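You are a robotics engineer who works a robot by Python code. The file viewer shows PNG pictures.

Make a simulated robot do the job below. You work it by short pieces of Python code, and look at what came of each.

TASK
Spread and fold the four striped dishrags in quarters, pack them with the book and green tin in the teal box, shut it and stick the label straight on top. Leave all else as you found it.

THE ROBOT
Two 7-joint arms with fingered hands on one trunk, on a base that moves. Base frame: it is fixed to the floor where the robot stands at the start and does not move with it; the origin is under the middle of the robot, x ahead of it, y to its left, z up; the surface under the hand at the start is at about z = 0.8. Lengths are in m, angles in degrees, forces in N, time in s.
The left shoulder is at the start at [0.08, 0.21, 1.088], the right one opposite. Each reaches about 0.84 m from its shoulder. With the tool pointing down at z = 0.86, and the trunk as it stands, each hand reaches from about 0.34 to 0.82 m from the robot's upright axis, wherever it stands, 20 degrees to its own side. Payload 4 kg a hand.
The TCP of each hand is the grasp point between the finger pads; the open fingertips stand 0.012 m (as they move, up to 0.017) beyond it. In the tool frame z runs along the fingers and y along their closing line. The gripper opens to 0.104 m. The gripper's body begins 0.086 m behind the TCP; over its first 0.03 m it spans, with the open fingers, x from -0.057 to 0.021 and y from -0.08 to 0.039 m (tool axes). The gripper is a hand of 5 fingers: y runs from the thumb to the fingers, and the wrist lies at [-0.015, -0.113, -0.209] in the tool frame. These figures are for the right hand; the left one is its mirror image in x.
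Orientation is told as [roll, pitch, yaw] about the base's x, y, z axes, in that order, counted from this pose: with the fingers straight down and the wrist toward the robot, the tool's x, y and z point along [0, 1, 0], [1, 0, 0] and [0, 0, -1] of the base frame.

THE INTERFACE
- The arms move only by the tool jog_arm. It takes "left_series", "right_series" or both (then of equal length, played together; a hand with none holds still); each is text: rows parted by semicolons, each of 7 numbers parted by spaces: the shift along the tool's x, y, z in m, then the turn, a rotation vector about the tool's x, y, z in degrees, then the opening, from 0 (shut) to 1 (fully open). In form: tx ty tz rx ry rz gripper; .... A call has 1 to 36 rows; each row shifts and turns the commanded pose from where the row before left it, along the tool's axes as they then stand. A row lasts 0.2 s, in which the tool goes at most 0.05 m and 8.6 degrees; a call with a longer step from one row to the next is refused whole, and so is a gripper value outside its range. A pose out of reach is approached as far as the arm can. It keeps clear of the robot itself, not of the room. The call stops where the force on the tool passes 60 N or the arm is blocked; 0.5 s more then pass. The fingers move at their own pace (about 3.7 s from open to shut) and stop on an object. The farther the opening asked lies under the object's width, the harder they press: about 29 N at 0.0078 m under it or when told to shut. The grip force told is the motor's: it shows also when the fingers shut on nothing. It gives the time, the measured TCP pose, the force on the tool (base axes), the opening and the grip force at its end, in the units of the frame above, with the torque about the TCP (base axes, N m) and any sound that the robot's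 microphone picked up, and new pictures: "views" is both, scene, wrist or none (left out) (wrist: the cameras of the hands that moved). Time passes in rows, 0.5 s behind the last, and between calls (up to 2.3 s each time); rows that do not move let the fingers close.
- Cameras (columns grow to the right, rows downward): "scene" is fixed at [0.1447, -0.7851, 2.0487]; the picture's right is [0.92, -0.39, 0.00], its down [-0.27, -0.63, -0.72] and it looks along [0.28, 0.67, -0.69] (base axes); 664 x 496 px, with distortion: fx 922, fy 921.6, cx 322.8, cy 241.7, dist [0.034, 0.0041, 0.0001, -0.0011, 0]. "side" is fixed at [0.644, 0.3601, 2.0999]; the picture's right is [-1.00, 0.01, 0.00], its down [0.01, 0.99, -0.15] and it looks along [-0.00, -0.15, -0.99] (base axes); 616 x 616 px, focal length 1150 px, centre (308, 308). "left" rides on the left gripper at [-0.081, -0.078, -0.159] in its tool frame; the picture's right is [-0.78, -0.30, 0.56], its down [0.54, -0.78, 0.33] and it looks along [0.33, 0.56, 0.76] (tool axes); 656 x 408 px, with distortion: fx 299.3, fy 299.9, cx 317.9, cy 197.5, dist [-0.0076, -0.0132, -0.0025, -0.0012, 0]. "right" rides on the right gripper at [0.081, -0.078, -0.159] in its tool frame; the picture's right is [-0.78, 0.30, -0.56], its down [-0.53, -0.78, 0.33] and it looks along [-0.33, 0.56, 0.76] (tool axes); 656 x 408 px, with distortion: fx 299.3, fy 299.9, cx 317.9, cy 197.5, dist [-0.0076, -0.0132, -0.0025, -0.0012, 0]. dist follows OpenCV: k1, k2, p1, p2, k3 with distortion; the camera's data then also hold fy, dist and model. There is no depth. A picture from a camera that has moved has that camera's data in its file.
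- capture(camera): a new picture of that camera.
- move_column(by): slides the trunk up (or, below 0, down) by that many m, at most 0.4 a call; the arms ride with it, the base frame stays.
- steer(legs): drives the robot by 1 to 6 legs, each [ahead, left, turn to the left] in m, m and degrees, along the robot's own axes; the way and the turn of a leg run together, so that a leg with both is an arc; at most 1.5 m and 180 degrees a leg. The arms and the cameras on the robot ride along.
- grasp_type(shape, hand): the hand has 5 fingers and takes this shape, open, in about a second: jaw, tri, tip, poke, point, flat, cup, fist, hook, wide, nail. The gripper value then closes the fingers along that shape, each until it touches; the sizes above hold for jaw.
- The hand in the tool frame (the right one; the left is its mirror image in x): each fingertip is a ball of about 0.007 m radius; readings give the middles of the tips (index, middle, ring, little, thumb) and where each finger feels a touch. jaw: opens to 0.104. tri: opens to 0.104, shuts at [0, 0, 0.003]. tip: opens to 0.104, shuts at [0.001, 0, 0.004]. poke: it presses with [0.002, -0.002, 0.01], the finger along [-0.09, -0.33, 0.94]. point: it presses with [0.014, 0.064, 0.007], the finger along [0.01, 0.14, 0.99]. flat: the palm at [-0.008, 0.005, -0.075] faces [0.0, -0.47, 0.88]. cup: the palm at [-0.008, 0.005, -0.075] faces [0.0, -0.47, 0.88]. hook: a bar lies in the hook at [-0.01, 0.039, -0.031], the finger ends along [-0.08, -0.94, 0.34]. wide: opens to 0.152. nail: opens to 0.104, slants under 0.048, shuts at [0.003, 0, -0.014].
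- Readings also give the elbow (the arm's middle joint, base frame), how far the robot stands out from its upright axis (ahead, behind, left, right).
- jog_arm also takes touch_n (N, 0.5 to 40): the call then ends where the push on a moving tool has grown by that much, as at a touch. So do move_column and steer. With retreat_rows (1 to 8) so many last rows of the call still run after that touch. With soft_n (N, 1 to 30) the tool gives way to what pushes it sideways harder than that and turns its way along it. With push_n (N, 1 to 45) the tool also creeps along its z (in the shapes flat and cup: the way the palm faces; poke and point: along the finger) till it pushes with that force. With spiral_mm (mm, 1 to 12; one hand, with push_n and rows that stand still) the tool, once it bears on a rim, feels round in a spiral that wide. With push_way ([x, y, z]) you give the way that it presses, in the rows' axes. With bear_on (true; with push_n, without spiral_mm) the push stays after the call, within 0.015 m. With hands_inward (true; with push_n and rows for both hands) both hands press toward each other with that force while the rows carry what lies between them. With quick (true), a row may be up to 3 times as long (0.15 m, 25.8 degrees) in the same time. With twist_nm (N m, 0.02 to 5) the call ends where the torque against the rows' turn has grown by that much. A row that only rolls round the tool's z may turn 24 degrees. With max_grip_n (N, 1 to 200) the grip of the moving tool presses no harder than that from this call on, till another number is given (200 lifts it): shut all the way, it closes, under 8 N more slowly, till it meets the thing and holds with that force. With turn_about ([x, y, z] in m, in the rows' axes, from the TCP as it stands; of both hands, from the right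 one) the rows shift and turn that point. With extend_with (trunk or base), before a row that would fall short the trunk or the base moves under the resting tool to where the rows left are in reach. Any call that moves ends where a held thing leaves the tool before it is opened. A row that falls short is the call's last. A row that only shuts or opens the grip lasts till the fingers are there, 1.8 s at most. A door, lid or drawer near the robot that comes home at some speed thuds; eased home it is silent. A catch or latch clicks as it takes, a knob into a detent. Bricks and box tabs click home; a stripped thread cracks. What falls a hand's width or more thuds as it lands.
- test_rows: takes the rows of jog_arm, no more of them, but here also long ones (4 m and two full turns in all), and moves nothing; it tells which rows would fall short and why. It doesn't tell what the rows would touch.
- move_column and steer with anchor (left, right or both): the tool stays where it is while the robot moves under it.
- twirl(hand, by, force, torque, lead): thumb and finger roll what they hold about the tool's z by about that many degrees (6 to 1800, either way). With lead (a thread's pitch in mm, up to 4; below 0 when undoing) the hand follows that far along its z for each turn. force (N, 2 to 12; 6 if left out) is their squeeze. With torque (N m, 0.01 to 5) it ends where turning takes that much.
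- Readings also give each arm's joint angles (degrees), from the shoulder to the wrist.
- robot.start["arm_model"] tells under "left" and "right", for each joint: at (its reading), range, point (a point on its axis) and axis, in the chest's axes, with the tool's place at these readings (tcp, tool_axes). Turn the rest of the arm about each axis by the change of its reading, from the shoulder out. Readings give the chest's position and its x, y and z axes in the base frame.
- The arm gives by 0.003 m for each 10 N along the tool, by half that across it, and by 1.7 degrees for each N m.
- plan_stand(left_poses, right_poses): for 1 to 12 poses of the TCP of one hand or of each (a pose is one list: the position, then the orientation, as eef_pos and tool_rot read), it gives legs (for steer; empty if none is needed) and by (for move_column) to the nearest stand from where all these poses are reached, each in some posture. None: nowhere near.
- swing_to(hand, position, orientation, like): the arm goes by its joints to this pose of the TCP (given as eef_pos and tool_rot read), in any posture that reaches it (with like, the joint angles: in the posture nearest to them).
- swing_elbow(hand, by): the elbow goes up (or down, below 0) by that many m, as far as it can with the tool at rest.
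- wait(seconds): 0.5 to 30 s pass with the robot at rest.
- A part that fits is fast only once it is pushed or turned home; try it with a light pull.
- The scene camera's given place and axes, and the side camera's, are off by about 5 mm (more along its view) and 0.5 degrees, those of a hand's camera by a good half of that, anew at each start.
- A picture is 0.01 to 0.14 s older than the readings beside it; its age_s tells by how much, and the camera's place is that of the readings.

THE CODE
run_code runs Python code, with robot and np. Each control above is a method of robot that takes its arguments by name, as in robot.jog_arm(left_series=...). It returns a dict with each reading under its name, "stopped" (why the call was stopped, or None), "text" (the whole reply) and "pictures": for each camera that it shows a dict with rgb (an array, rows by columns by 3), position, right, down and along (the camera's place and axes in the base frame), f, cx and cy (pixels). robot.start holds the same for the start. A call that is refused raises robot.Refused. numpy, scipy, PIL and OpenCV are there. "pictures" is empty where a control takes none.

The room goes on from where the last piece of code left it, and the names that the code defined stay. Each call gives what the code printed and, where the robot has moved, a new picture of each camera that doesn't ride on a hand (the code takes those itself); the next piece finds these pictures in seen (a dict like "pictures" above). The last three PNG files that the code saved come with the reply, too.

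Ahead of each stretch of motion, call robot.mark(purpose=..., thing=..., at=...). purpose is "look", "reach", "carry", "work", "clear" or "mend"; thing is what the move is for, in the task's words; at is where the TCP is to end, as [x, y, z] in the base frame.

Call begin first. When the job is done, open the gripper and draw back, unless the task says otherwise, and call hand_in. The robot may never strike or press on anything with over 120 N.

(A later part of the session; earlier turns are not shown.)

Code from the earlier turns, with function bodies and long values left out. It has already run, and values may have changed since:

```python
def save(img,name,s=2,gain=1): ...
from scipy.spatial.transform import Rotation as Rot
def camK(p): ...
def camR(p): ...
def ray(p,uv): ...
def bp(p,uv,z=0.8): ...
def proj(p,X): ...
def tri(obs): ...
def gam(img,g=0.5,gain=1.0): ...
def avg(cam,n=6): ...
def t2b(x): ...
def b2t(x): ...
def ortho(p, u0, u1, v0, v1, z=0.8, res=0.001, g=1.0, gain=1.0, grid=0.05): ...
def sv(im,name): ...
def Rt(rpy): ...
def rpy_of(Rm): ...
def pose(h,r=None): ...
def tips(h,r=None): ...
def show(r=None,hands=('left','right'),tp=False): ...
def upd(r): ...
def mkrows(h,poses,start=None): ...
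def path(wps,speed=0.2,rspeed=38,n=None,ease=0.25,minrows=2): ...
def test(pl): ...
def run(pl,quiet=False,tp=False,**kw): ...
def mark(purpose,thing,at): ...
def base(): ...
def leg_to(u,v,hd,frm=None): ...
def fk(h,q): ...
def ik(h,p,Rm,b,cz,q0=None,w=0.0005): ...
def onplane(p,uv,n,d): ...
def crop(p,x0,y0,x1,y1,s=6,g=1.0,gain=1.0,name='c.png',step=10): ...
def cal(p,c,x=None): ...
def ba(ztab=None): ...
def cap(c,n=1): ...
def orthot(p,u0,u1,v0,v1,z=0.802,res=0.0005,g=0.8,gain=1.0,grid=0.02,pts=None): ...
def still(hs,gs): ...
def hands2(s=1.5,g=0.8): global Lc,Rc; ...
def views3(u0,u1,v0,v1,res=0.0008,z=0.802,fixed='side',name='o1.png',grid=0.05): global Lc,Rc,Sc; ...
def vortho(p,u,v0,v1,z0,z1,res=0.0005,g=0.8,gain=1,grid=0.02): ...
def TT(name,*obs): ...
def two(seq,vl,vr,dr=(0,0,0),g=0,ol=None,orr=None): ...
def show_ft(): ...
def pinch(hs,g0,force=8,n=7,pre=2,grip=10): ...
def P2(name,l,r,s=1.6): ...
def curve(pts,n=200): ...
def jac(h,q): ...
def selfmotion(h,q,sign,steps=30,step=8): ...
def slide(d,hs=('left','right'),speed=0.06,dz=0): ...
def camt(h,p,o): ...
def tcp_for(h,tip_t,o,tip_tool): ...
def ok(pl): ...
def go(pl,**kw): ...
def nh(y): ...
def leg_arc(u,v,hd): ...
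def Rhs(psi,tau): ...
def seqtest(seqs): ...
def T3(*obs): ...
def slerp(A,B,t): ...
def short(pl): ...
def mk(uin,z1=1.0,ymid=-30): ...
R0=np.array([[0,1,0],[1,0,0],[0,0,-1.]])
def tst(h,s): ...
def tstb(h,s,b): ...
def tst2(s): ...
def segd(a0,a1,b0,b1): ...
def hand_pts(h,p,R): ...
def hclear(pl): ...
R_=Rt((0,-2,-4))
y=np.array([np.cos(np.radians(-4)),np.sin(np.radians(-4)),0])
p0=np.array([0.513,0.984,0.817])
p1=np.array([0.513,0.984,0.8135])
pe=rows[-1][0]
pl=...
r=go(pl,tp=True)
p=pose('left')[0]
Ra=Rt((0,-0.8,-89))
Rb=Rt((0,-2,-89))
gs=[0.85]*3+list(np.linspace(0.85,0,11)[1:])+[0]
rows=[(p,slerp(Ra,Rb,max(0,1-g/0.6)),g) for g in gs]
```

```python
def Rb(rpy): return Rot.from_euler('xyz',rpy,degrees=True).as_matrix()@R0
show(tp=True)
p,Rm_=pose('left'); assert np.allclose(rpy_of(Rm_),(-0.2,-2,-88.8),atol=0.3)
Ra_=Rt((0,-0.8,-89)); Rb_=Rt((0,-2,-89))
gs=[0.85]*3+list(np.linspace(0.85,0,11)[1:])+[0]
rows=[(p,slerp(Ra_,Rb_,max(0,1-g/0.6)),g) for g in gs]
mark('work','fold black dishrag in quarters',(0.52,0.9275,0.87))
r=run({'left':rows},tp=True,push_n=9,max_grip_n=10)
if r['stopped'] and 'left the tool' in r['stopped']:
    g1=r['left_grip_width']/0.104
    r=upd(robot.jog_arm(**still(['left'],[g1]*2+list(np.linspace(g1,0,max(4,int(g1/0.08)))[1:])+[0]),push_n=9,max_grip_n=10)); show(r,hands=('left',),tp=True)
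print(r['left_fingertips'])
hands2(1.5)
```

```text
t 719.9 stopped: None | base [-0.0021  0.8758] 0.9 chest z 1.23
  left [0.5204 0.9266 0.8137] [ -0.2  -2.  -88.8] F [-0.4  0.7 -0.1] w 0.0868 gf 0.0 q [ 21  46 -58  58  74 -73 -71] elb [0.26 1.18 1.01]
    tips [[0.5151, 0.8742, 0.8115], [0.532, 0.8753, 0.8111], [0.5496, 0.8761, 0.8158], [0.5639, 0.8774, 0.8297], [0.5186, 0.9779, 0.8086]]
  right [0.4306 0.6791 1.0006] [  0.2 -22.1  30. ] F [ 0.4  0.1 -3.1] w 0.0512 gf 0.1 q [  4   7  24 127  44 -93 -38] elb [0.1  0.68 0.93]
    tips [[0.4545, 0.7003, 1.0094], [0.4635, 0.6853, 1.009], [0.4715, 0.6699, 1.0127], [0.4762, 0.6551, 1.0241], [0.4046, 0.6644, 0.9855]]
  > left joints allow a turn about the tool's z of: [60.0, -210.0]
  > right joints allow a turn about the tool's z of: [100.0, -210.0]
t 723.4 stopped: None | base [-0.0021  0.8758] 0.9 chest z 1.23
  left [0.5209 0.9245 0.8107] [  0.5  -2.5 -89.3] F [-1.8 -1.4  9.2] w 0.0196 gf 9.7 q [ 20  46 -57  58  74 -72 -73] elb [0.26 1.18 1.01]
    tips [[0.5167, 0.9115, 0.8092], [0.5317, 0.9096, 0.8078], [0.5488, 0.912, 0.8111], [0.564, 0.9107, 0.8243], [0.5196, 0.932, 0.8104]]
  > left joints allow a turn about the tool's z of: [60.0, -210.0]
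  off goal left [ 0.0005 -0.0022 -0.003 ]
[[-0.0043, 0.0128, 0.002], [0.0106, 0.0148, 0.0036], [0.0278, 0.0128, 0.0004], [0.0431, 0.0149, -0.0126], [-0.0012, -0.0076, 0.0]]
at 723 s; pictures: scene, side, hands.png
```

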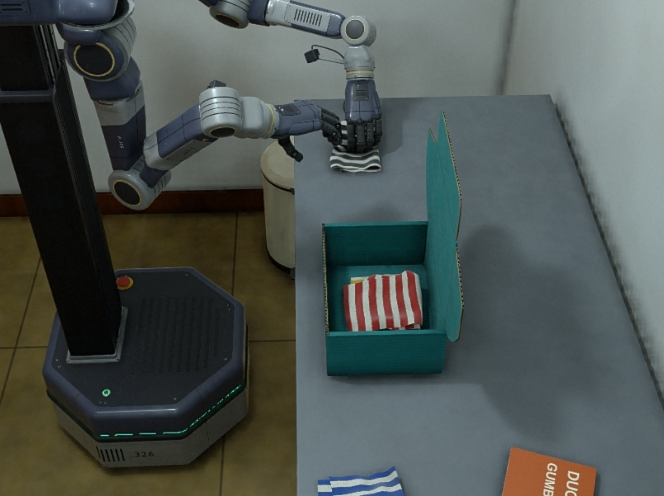

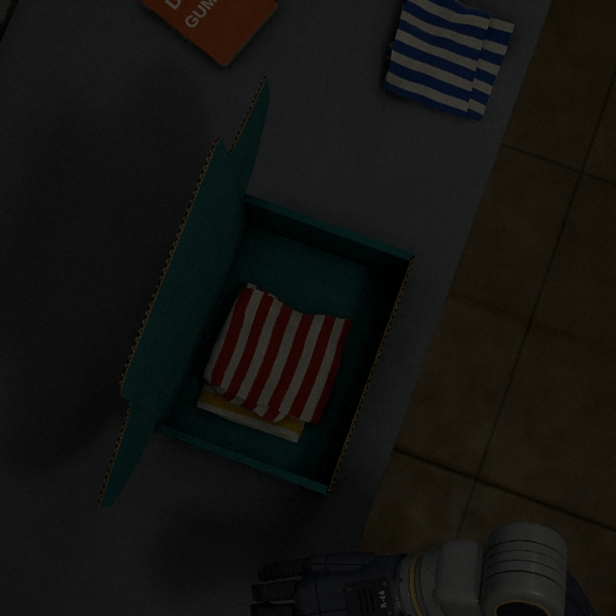

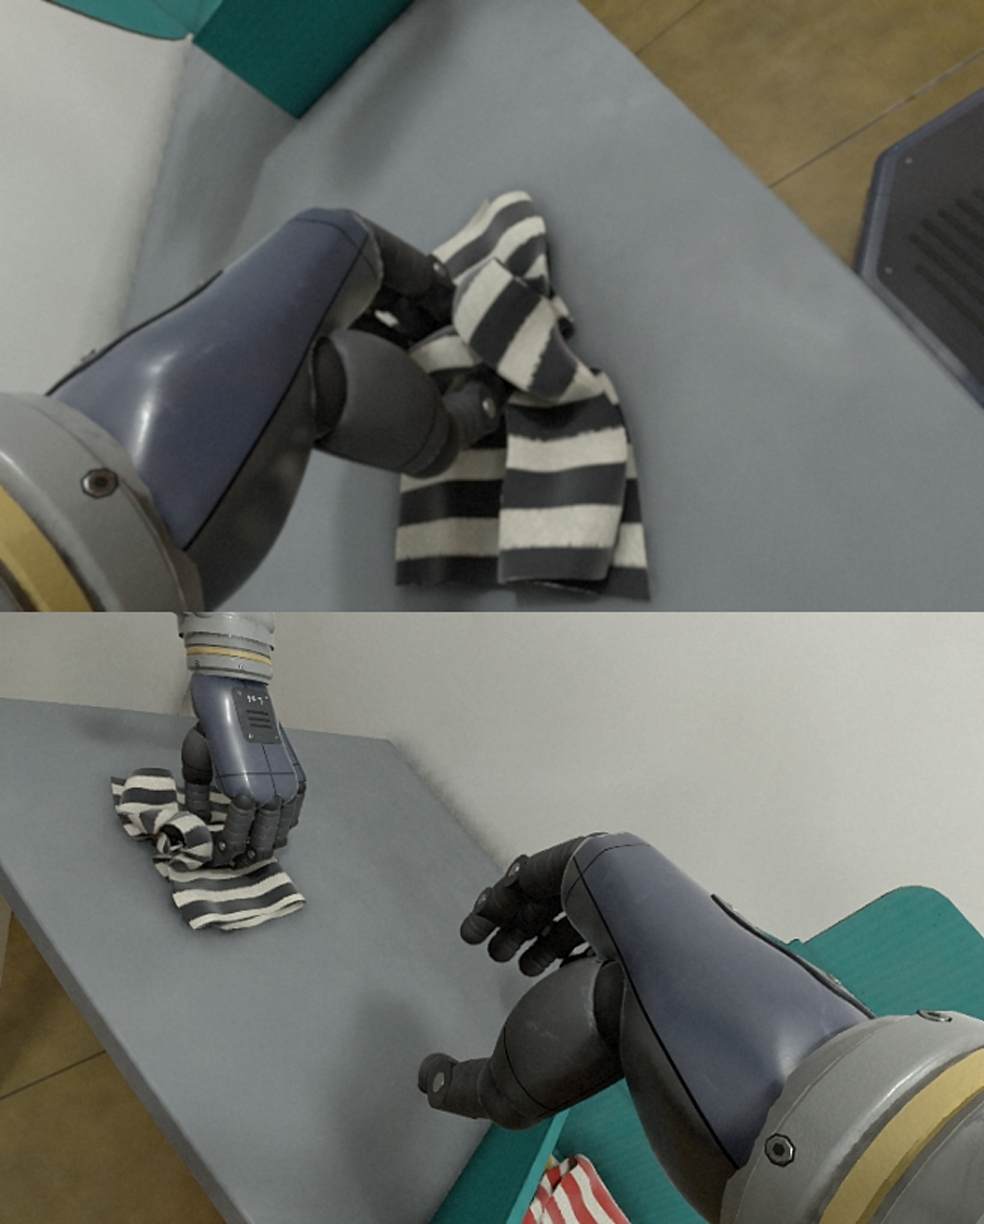

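```python
p=pose('left')[0]
r=go(path({'left':[(p+[0,0,0.03],None,None),(p+[0,0,0.085],None,None)]},speed=0.08),tp=True)
hands2(1.5)
Rc=cap('right',3); crop(Rc,50,40,250,220,s=6,g=0.6,name='c.png');
```

```text
t 725.6 stopped: None | base [-0.0021  0.8758] 0.9 chest z 1.23
  left [0.5212 0.9262 0.8909] [  0.1  -1.8 -89.3] F [-1.5  0.6 -1. ] w 0.0081 gf 9.8 q [ 22  51 -55  67  74 -81 -62] elb [0.28 1.19 1.03]
    tips [[0.5155, 0.9161, 0.8882], [0.5323, 0.9174, 0.888], [0.5489, 0.9192, 0.8919], [0.5638, 0.9181, 0.9029], [0.5197, 0.9308, 0.8897]]
  > left joints allow a turn about the tool's z of: [100.0, -150.0]
  off goal left [ 0.0003  0.0017 -0.0048]
at 727 s; pictures: scene, side, hands.png, c.png
```

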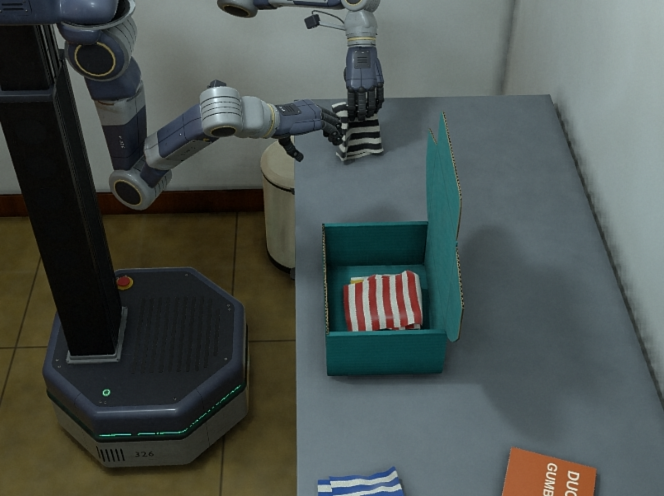

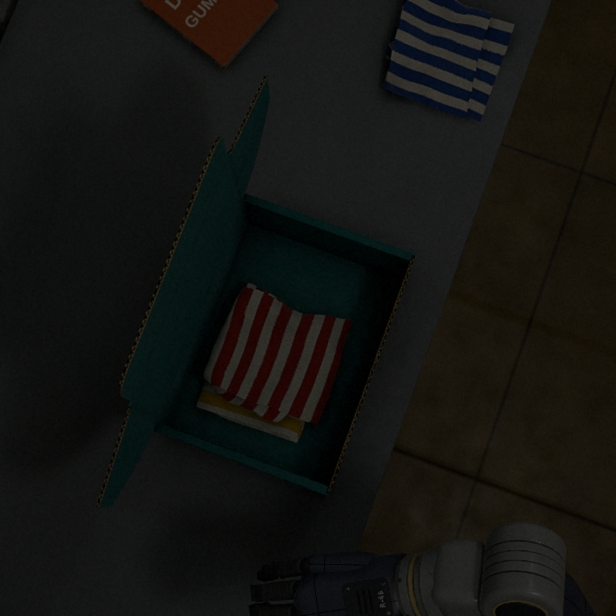

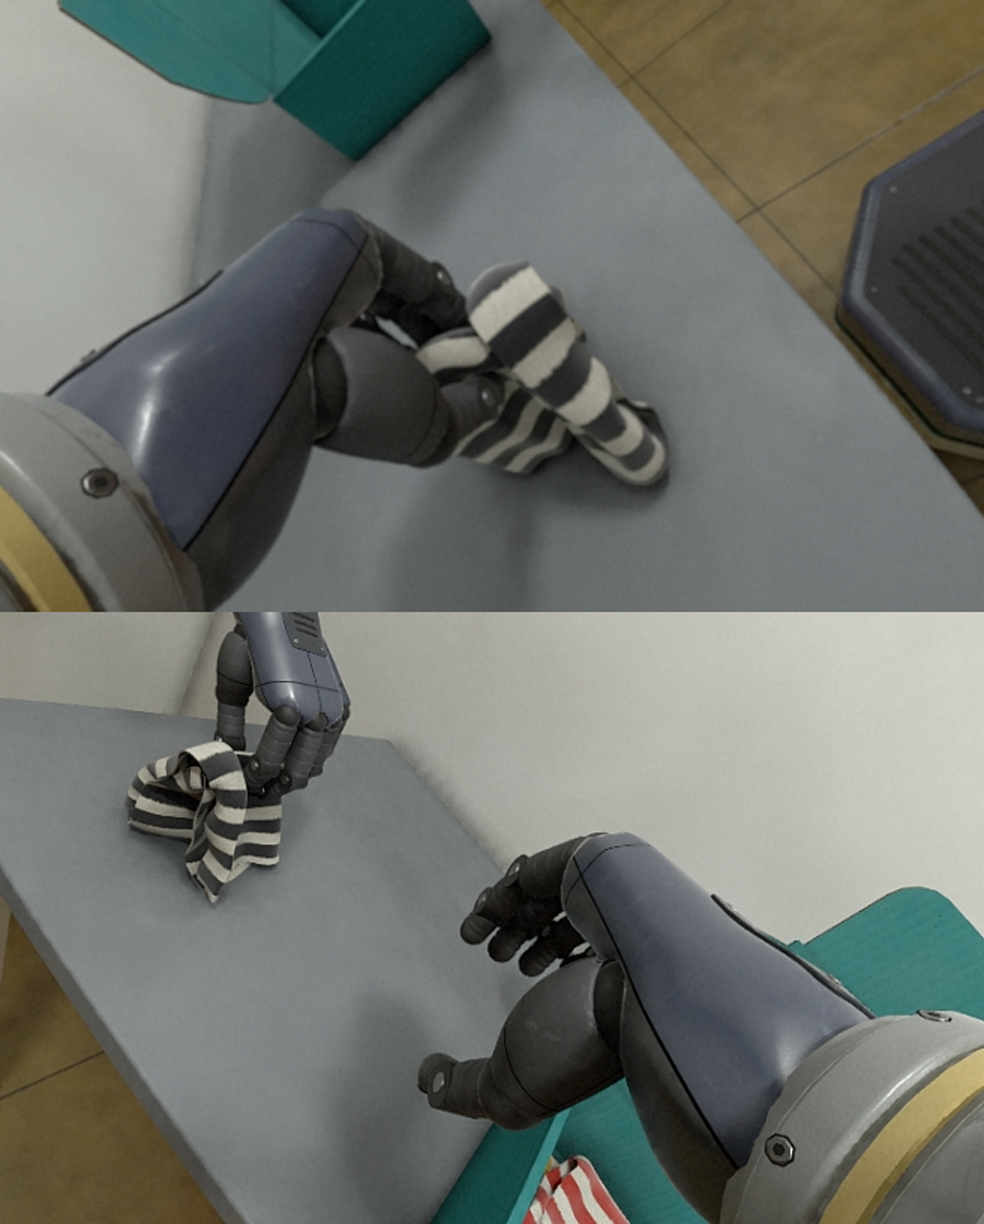

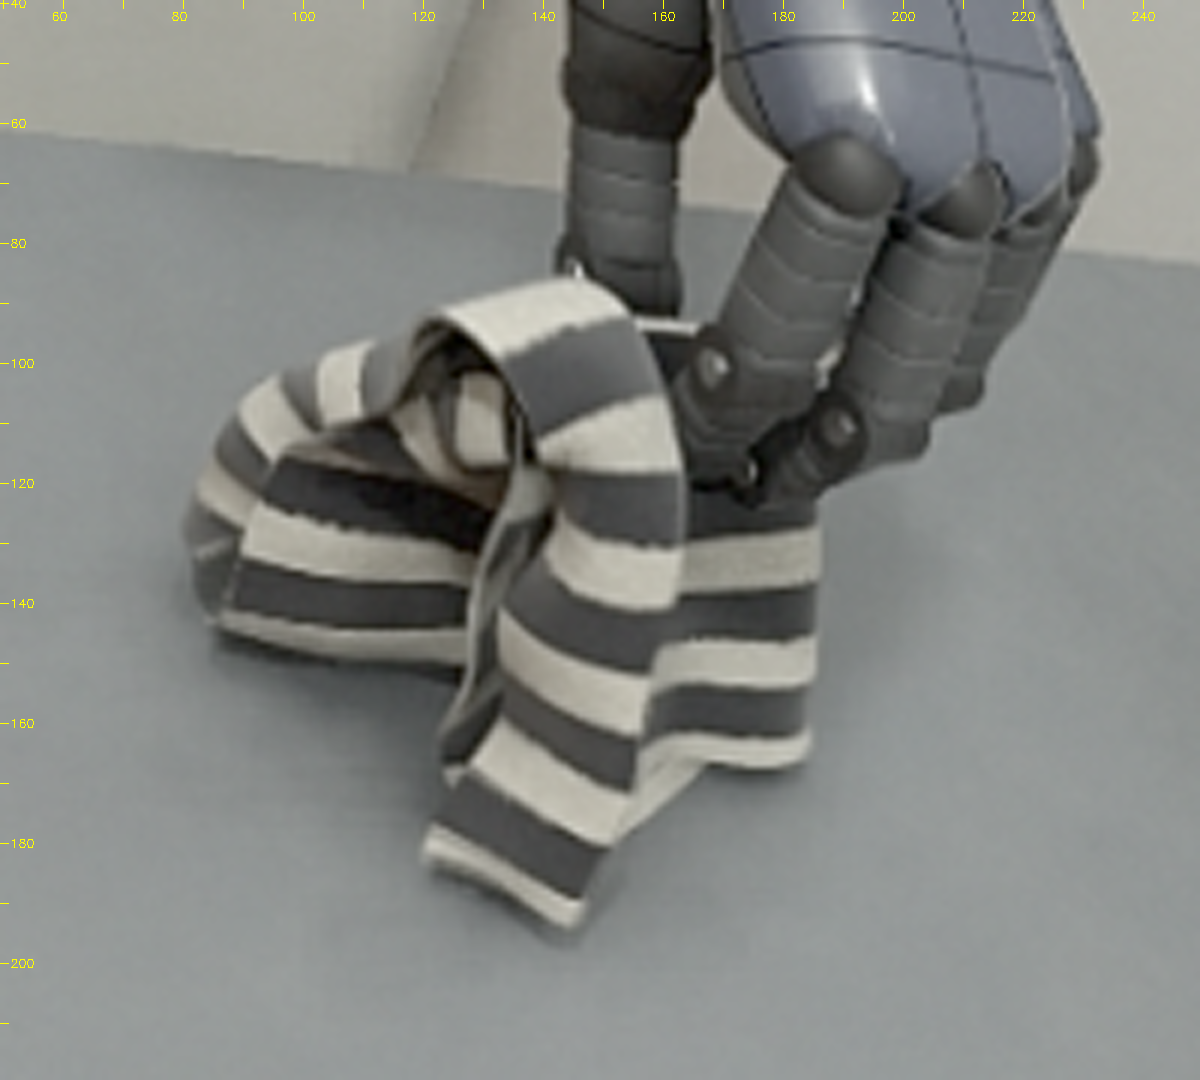

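```python
mark('carry','black dishrag',(0.50,0.93,1.02))
r=go(path({'left':[((0.51,0.93,0.97),None,None),((0.49,0.94,1.02),(0,0,-90),None)]},speed=0.12),tp=True)
Lc=cap('left',3);Rc=cap('right',3);Sc=cap('scene',3)
a=crop(Lc,260,130,480,350,s=4,g=0.6,name=None); b=crop(Rc,0,0,220,220,s=4,g=0.6,name=None)
sv(np.hstack([a,b]),'c.png'); crop(Sc,305,20,405,130,s=8,g=0.6,name='c2.png');
```

```text
t 729.3 stopped: None | base [-0.0021  0.8758] 0.9 chest z 1.2292
  left [0.4893 0.9397 1.0196] [ -0.2   0.  -89.7] F [-0.6  1.2  1. ] w 0.0039 gf 9.8 q [ 25  62 -51  81  81 -94 -46] elb [0.3  1.22 1.08]
    tips [[0.4824, 0.9312, 1.0159], [0.4997, 0.932, 1.0157], [0.5171, 0.9365, 1.0187], [0.5323, 0.9348, 1.0322], [0.4871, 0.9457, 1.0175]]
  > left joints allow a turn about the tool's z of: [120.0, -110.0]
at 730 s; pictures: scene, side, c.png, c2.png
```

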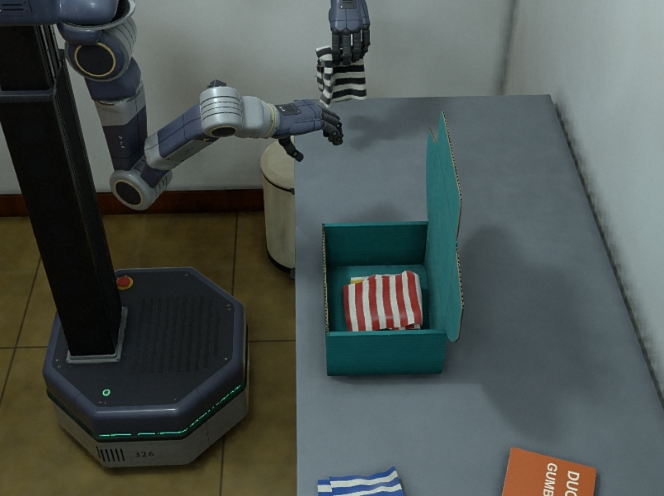

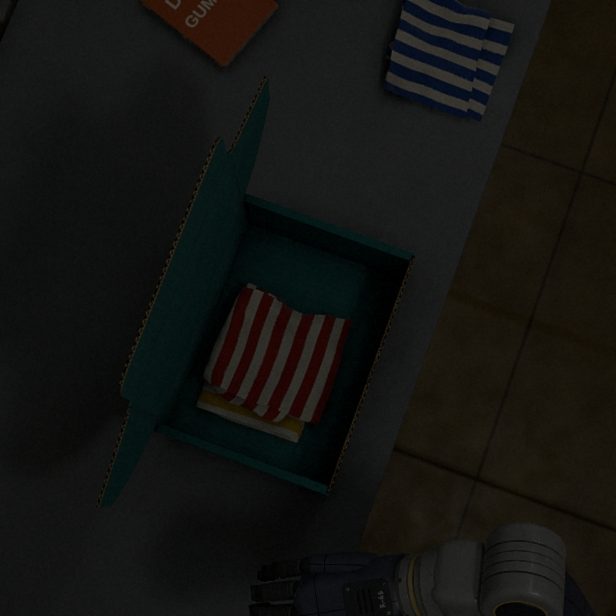

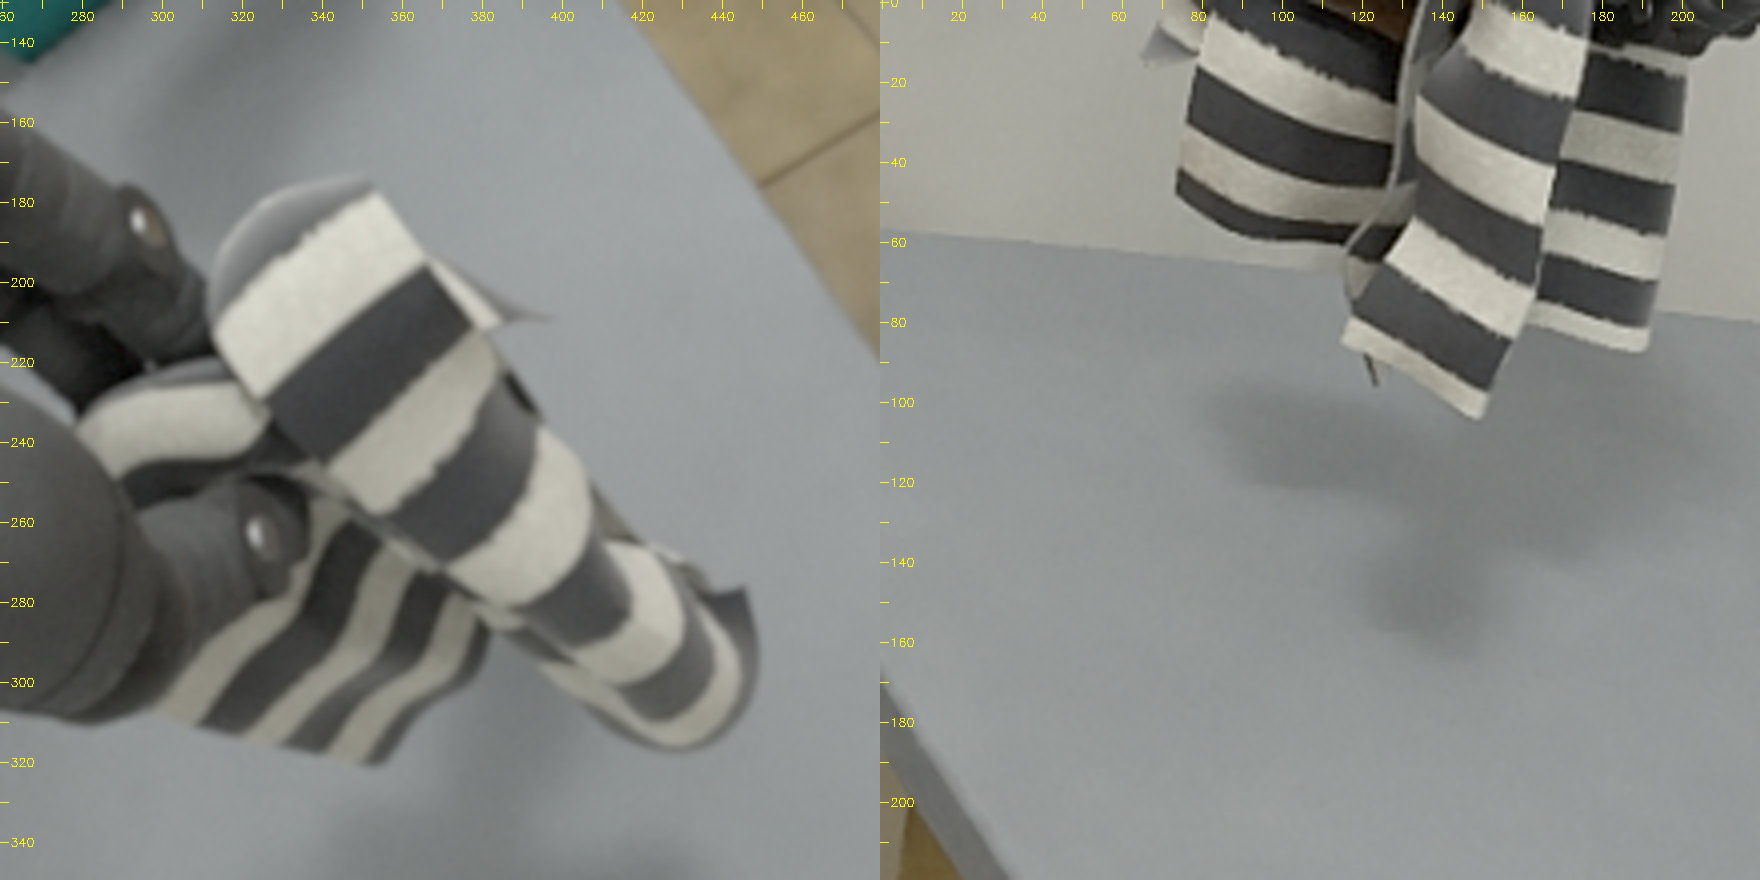

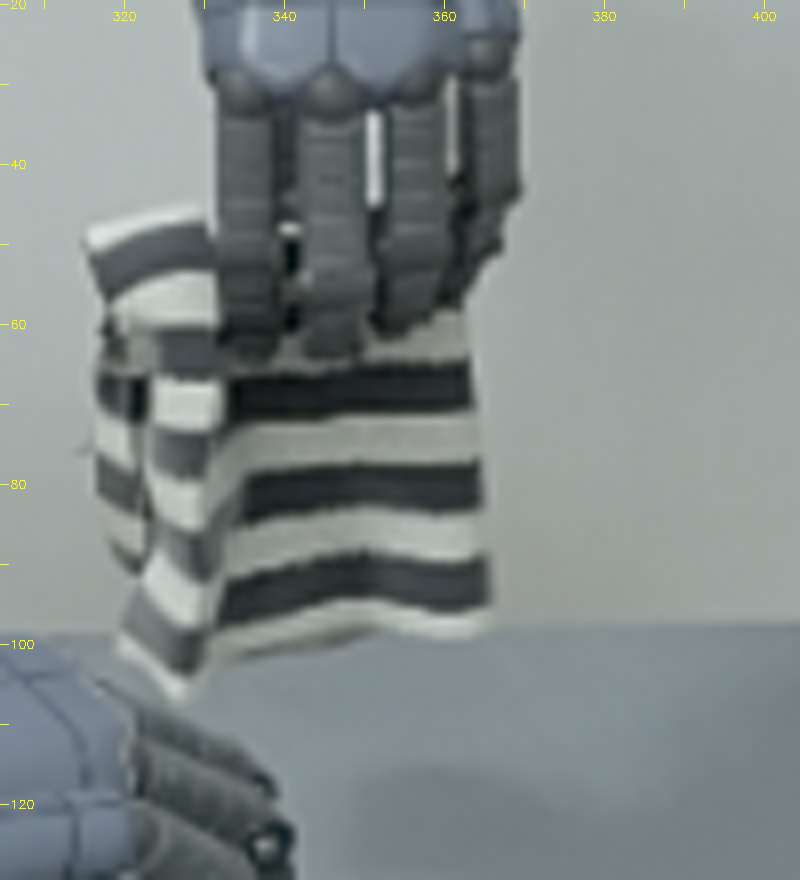

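```python
pl=path({'left':[((0.487,0.925,0.97),(0,-1,-30),None),((0.485,0.915,0.91),(0,-1,0),None),((0.485,0.915,0.868),(0,-1,0),None)],
         'right':[((0.41,0.70,0.97),(0,-26,32),0.55),((0.38,0.73,0.93),(0,-32,36),0.6),((0.36,0.745,0.90),(0,-38,38),0.6)]},speed=0.1,rspeed=40)
print(short(pl),len(pl['left']),hclear(pl))
mark('mend','black dishrag, let it open flat',(0.485,0.915,0.868))
r=go(pl,tp=True)
hands2(1.5)
Sc=cap('scene',3); crop(Sc,290,90,400,190,s=9,g=0.6,name='c2.png');
```

```text
every row is in reach 21 [0.27, 0.27, 0.27, 0.26, 0.26, 0.26, 0.25, 0.25, 0.25, 0.24, 0.24, 0.24, 0.22, 0.19, 0.17, 0.16, 0.15, 0.15, 0.15, 0.15, 0.15]
t 734.8 stopped: None | base [-0.0021  0.8758] 0.9 chest z 1.2302
  left [0.4859 0.9148 0.8676] [ 0.1 -1.1 -0.2] F [-1.4  1.5  0.5] w 0.0039 gf 10.1 q [ 21  32 -69  97   1 -83  51] elb [0.21 1.16 0.97]
    tips [[0.4944, 0.9079, 0.8641], [0.4938, 0.9252, 0.8639], [0.4894, 0.9426, 0.8669], [0.4909, 0.9577, 0.8806], [0.4796, 0.9134, 0.8655]]
  right [0.3597 0.7442 0.8999] [ -0.  -37.8  37.9] F [-0.4 -0.3 -1.6] w 0.0616 gf 0.0 q [  4 -32  16 119  81 -56 -82] elb [-0.09  0.68  0.98]
    tips [[0.3823, 0.7688, 0.9206], [0.3924, 0.7554, 0.9209], [0.4, 0.7405, 0.9234], [0.405, 0.7253, 0.9335], [0.3371, 0.726, 0.8736]]
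  > left joints allow a turn about the tool's z of: [210.0, -60.0]
  > right joints allow a turn about the tool's z of: [30.0, -80.0]
at 735 s; pictures: scene, side, hands.png, c2.png
```

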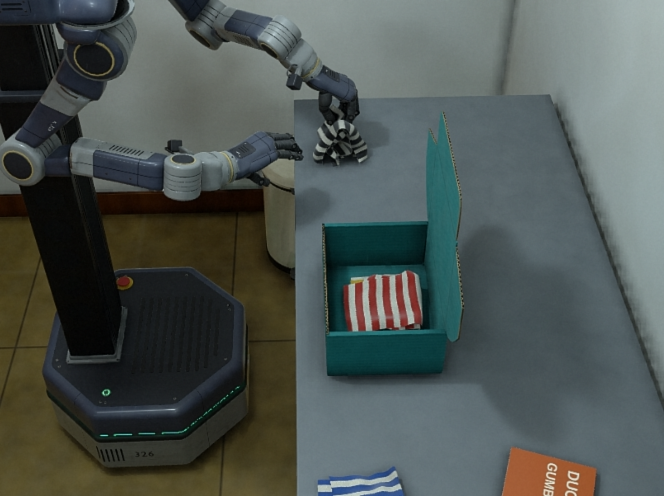

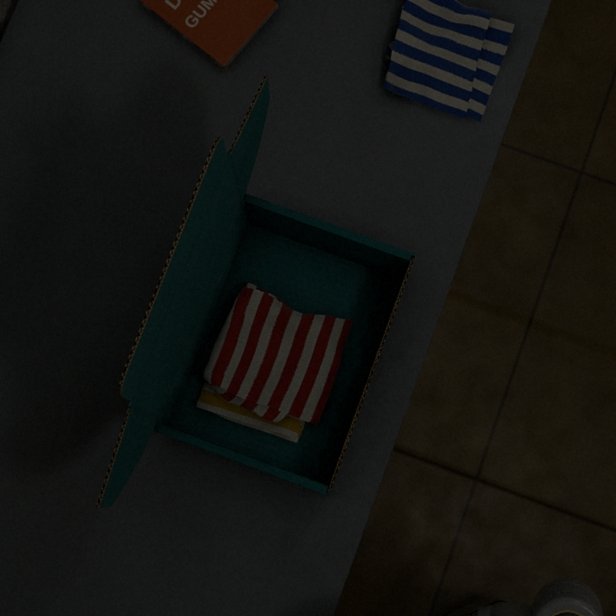

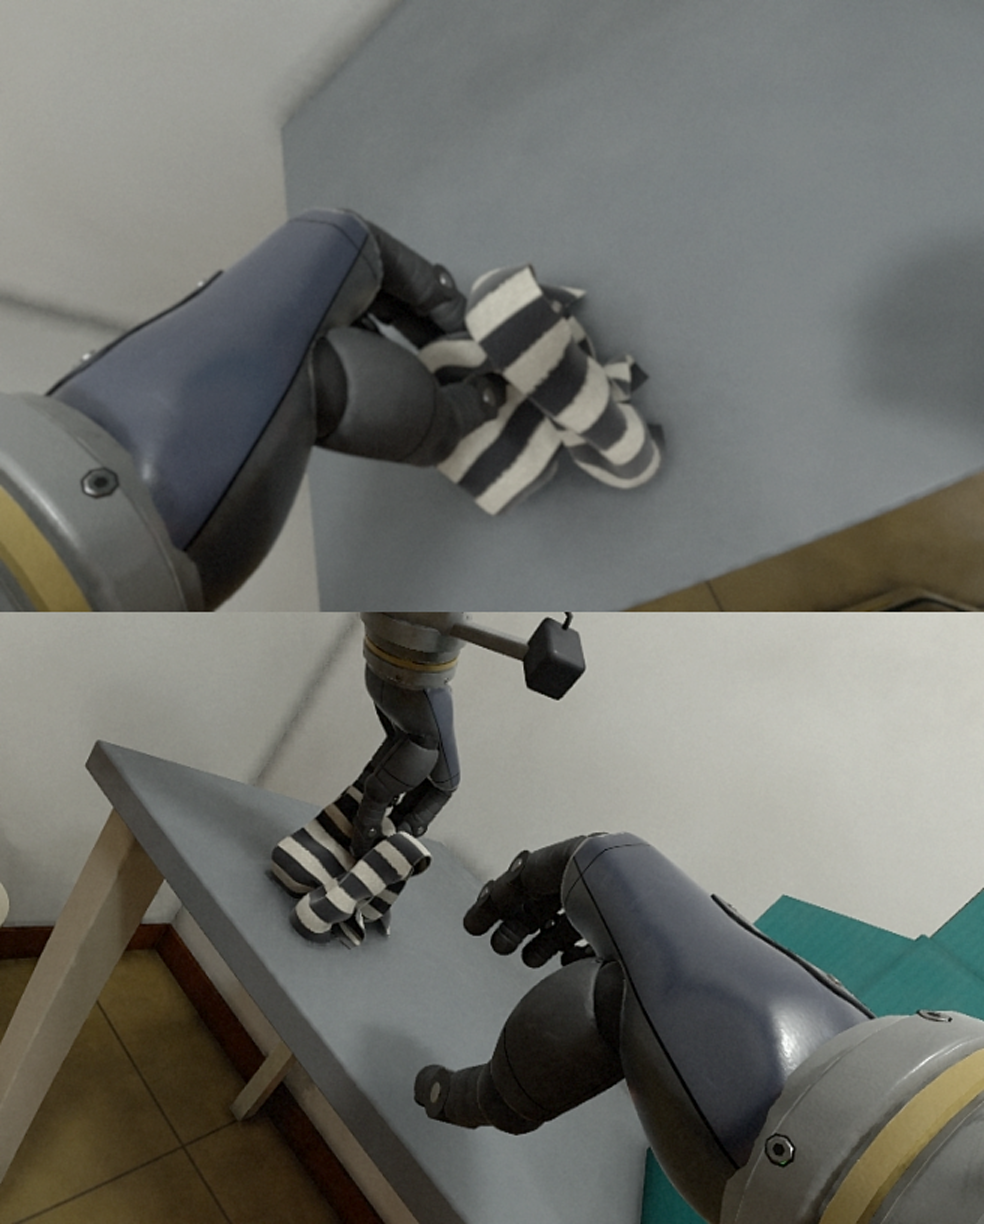

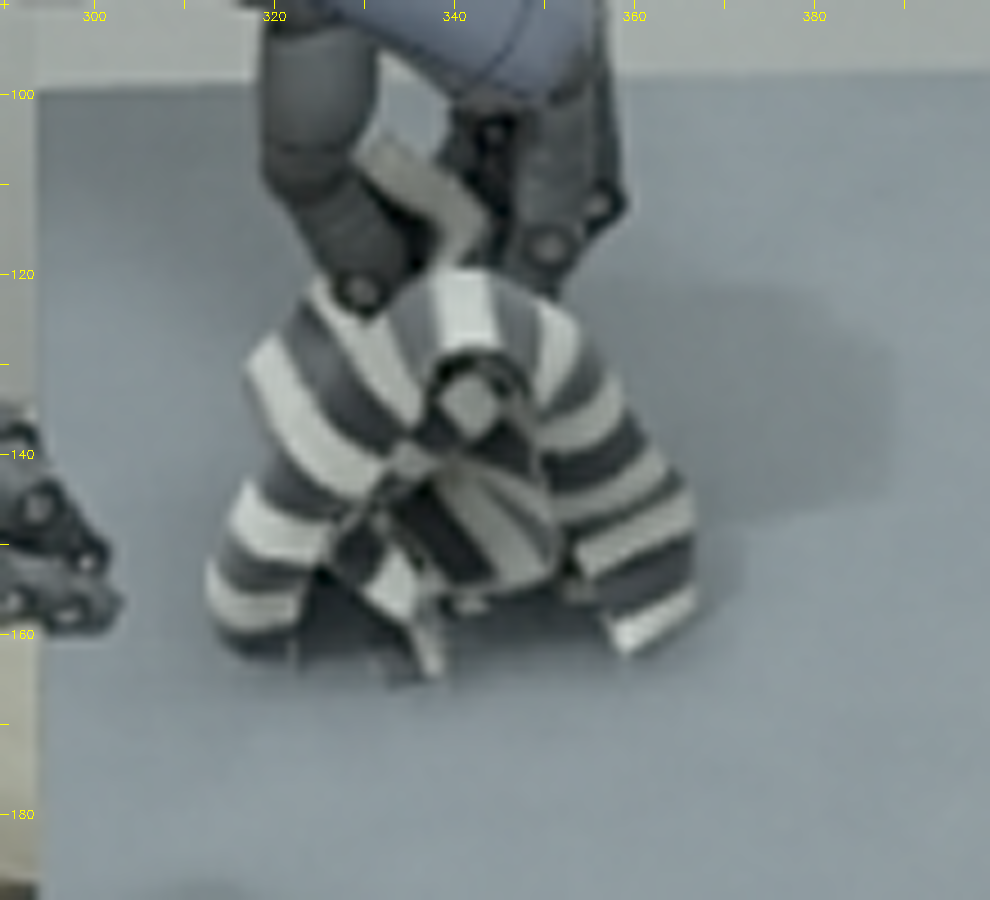

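```python
show()
import inspect
hands2(1.5)
sc=cap('scene',2); sd=cap('side',2)
```

```text
t 734.8 stopped: None | base [-0.0021  0.8758] 0.9 chest z 1.2302
  left [0.4859 0.9148 0.8676] [ 0.1 -1.1 -0.2] F [-1.4  1.5  0.5] w 0.0039 gf 10.1 q [ 21  32 -69  97   1 -83  51] elb [0.21 1.16 0.97]
  right [0.3597 0.7442 0.8999] [ -0.  -37.8  37.9] F [-0.4 -0.3 -1.6] w 0.0616 gf 0.0 q [  4 -32  16 119  81 -56 -82] elb [-0.09  0.68  0.98]
  > left joints allow a turn about the tool's z of: [210.0, -60.0]
  > right joints allow a turn about the tool's z of: [30.0, -80.0]
at 735 s; pictures: hands.png
```

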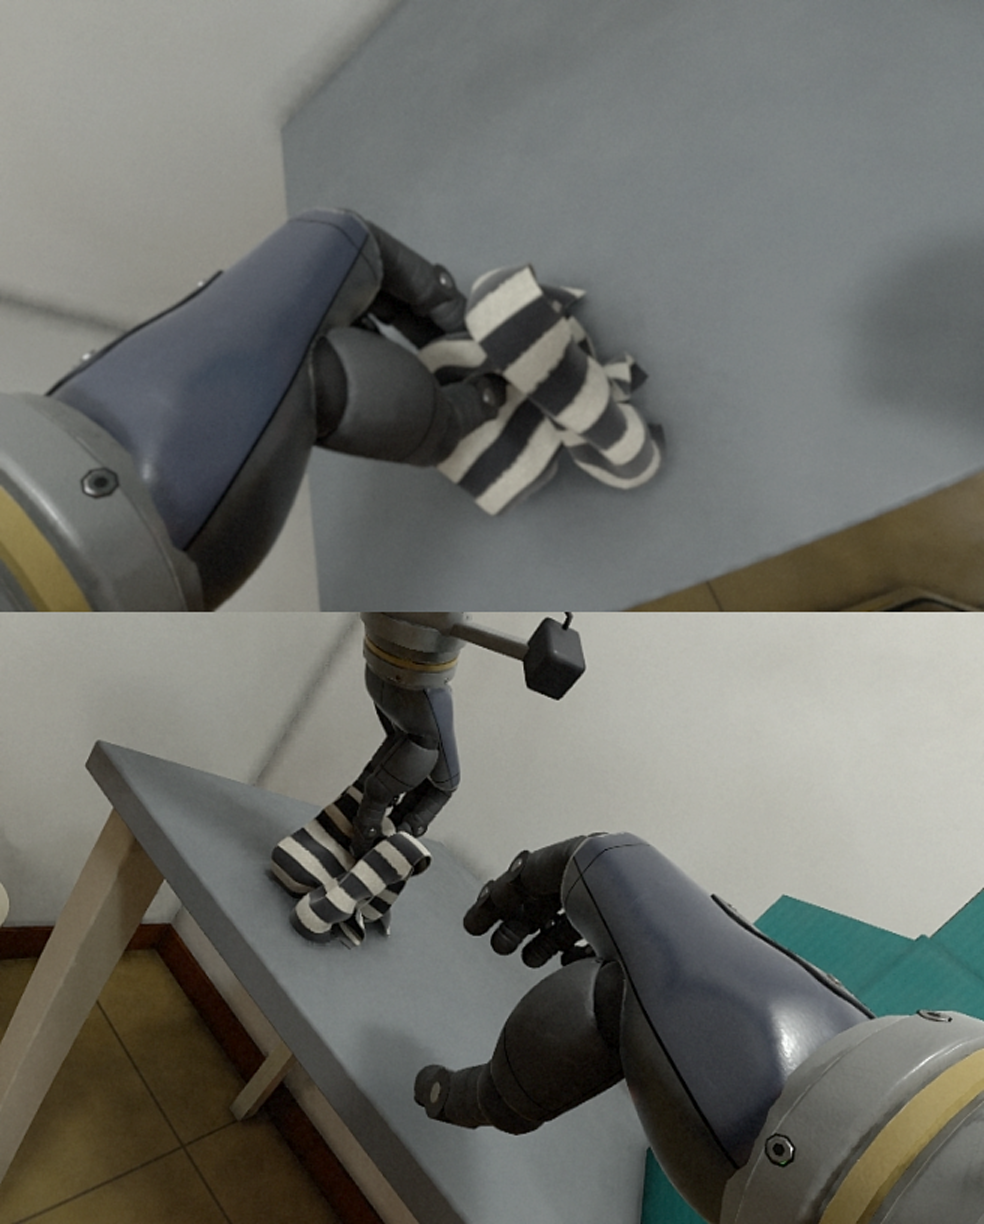

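```python
crop(Rc,150,80,320,240,s=6,name='c1.png')
crop(Lc,260,150,470,360,s=5,name='c2.png')
views3(0.36,0.70,0.75,1.08,res=0.0008)
```

```text
at 735 s; pictures: c1.png, c2.png, o1.png
```

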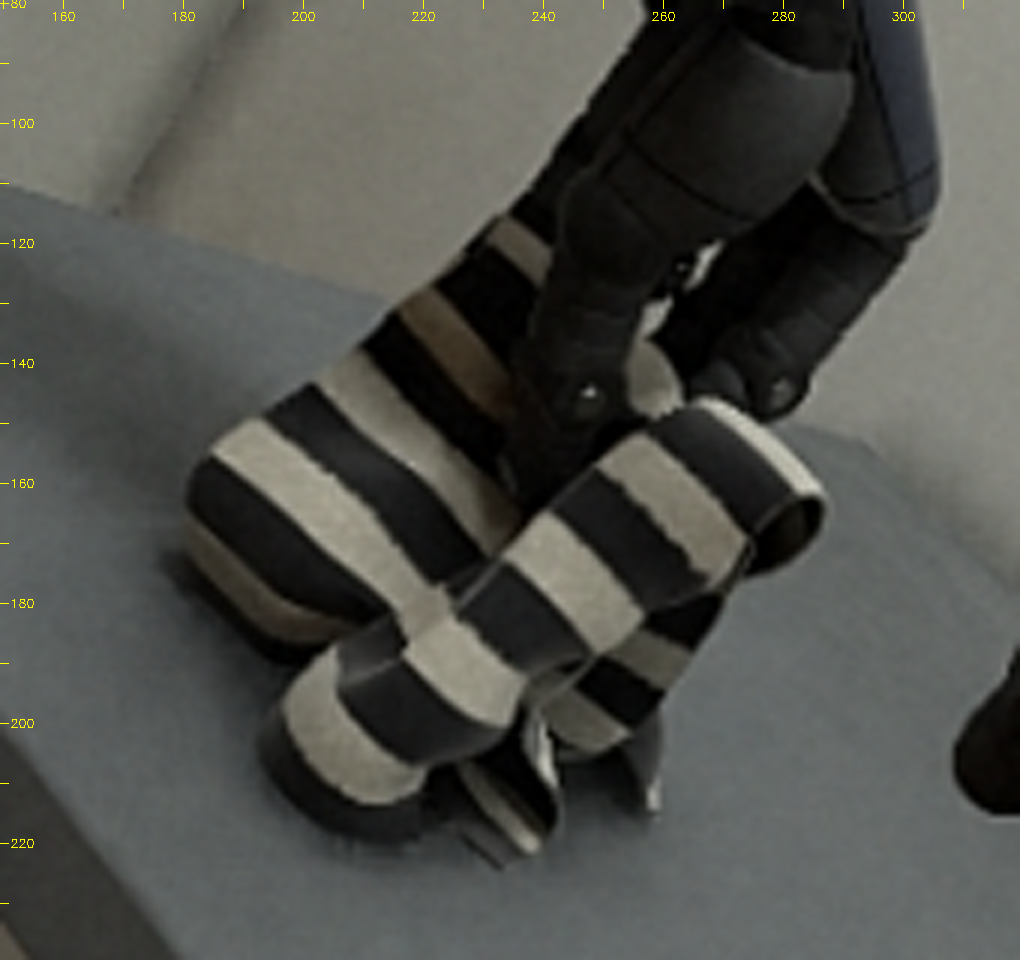

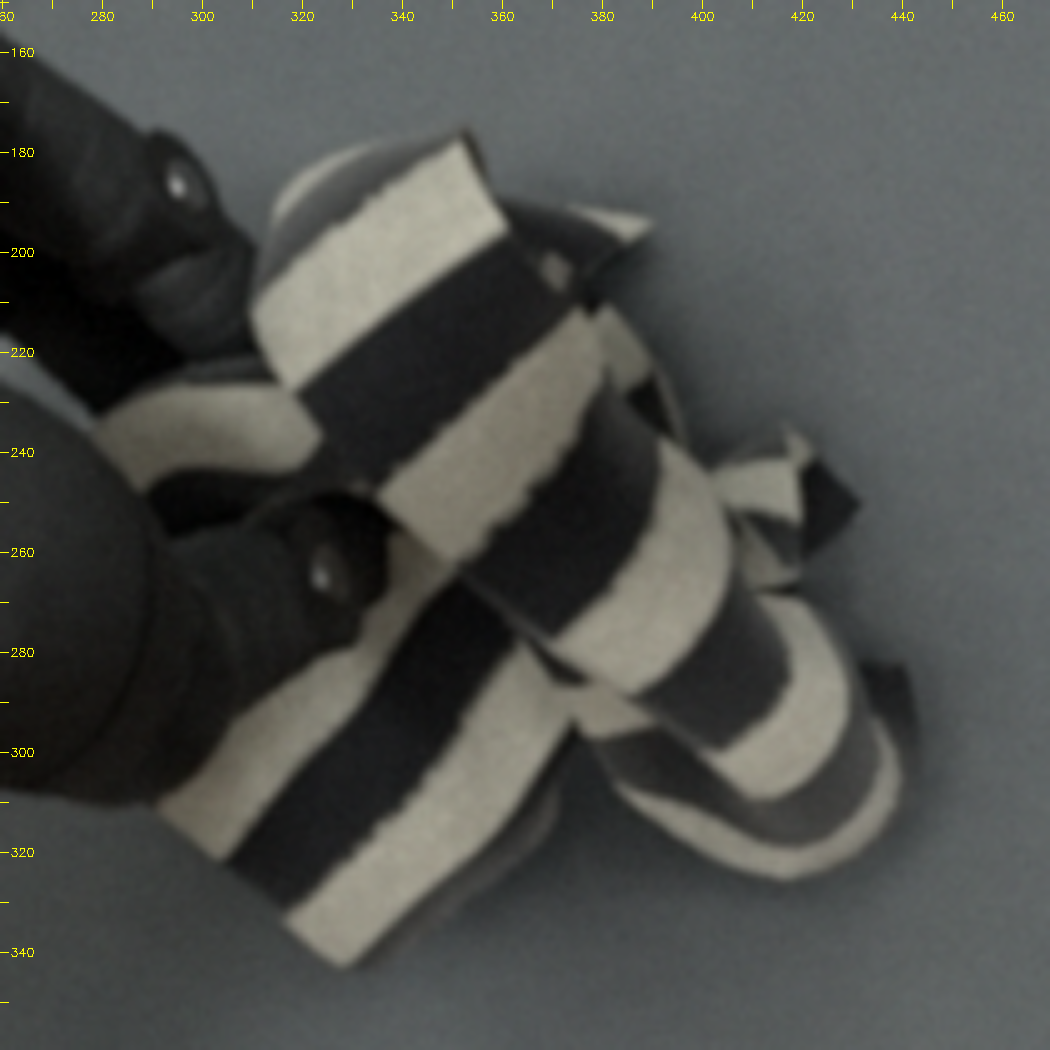

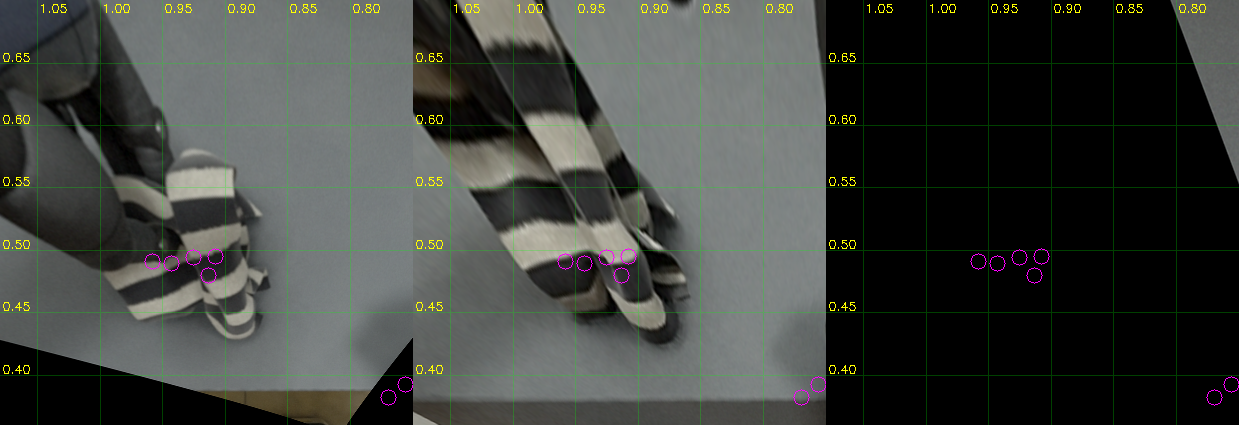

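```python
mark('mend','black dishrag',(0.388,0.915,0.922))
pl=path({'left':[((0.475,0.915,0.915),(0,0,0),None),((0.43,0.915,0.925),(0,0,0),None),((0.388,0.915,0.922),(0,0,0),None)]},speed=0.10)
print(ok(pl),hclear(pl))
go(pl)
hands2(1.5)
crop(Rc,100,60,300,260,s=5,name='c1.png')
```

```text
Traceback (most recent call last):
  File "code248", line 3, in <module>
    print(ok(pl),hclear(pl))
                 ~~~~~~^^^^
  File "code225", line 12, in hclear
    return [round(float(np.min(np.linalg.norm(hand_pts('left',a[0],a[1])[:,None]-hand_pts('right',b[0],b[1])[None],axis=2))),2) for a,b in zip(pl['left'],pl['right'])]
                                                                                                                                                          ~~^^^^^^^^^
KeyError: 'right'
at 735 s; pictures: scene, side
```

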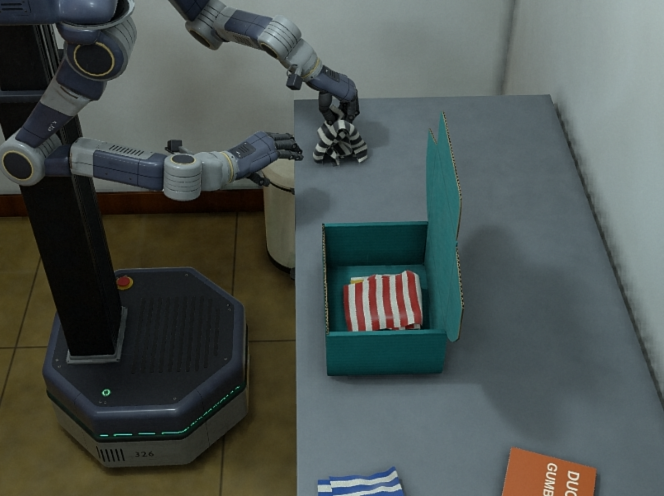

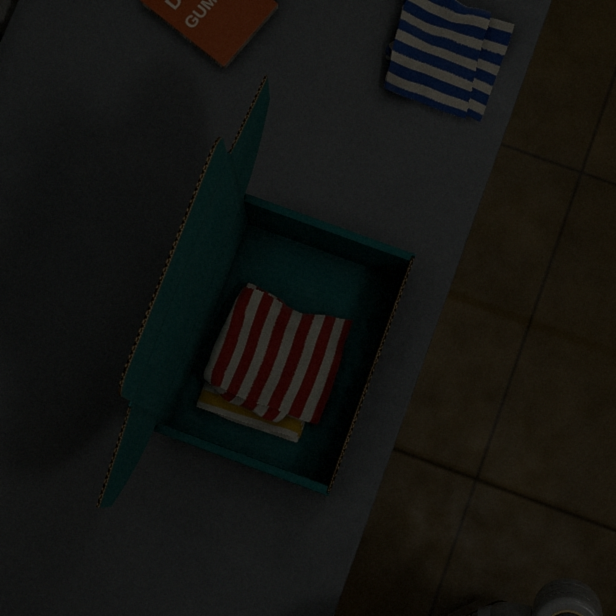

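```python
def hclear(pl):
    n=max(len(v) for v in pl.values())
    def st(h):
        if h in pl: return pl[h]
        p,R=pose(h)[:2]
        return [(p,R,None)]*n
    return [round(float(np.min(np.linalg.norm(hand_pts('left',a[0],a[1])[:,None]-hand_pts('right',b[0],b[1])[None],axis=2))),2) for a,b in zip(st('left'),st('right'))]
print(pose('left'))
print(ok(pl),hclear(pl))
```

```text
(array([0.4859, 0.9148, 0.8676]), array([[ 0.0035,  0.9998,  0.0192],
       [ 1.    , -0.0035,  0.0017],
       [ 0.0017,  0.0192, -0.9998]]))
True [0.15, 0.16, 0.17, 0.17, 0.18, 0.18, 0.18, 0.18, 0.18, 0.17]
at 735 s; pictures: scene, side
```

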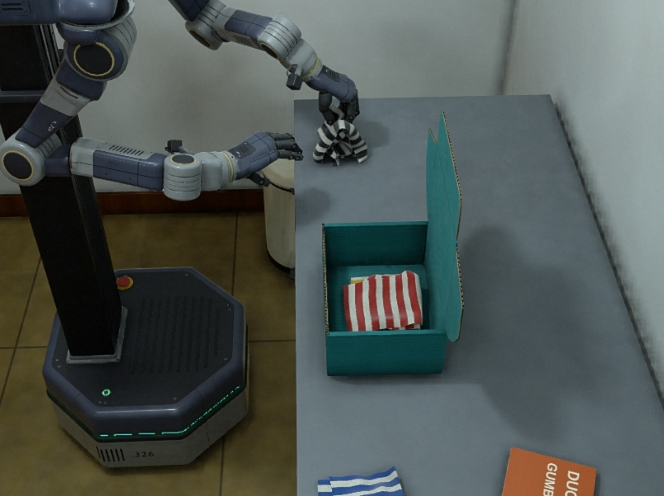

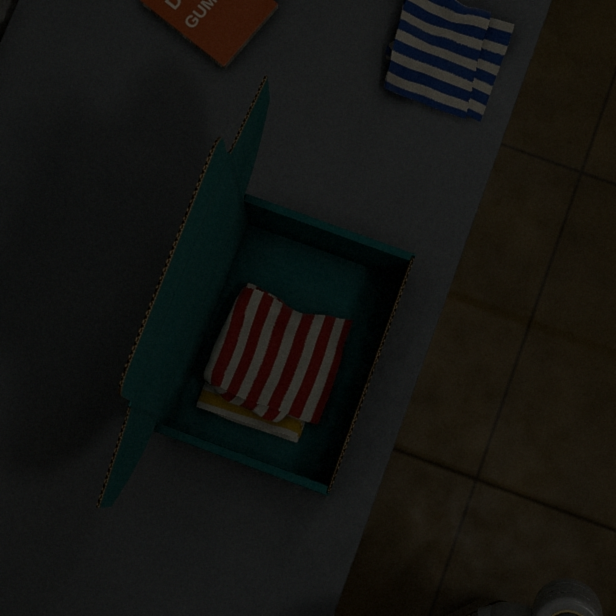

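```python
go(pl)
hands2(1.5)
crop(Rc,100,60,300,260,s=5,name='c1.png')
sc=cap('scene',3)
crop(sc,260,70,400,190,s=7,name='c2.png')
```

```text
t 737.4 stopped: None | base [-0.0021  0.8758] 0.9 chest z 1.2297
  left [0.3879 0.915  0.9215] [-0.2 -0.3 -0.2] F [-1.1  0.8  1.7] w 0.0039 gf 10.0 q [  24   26  -76  119   -4 -102   53] elb [0.18 1.16 0.96]
  > left joints allow a turn about the tool's z of: [250.0, -20.0]
at 738 s; pictures: scene, side, hands.png, c1.png, c2.png
```

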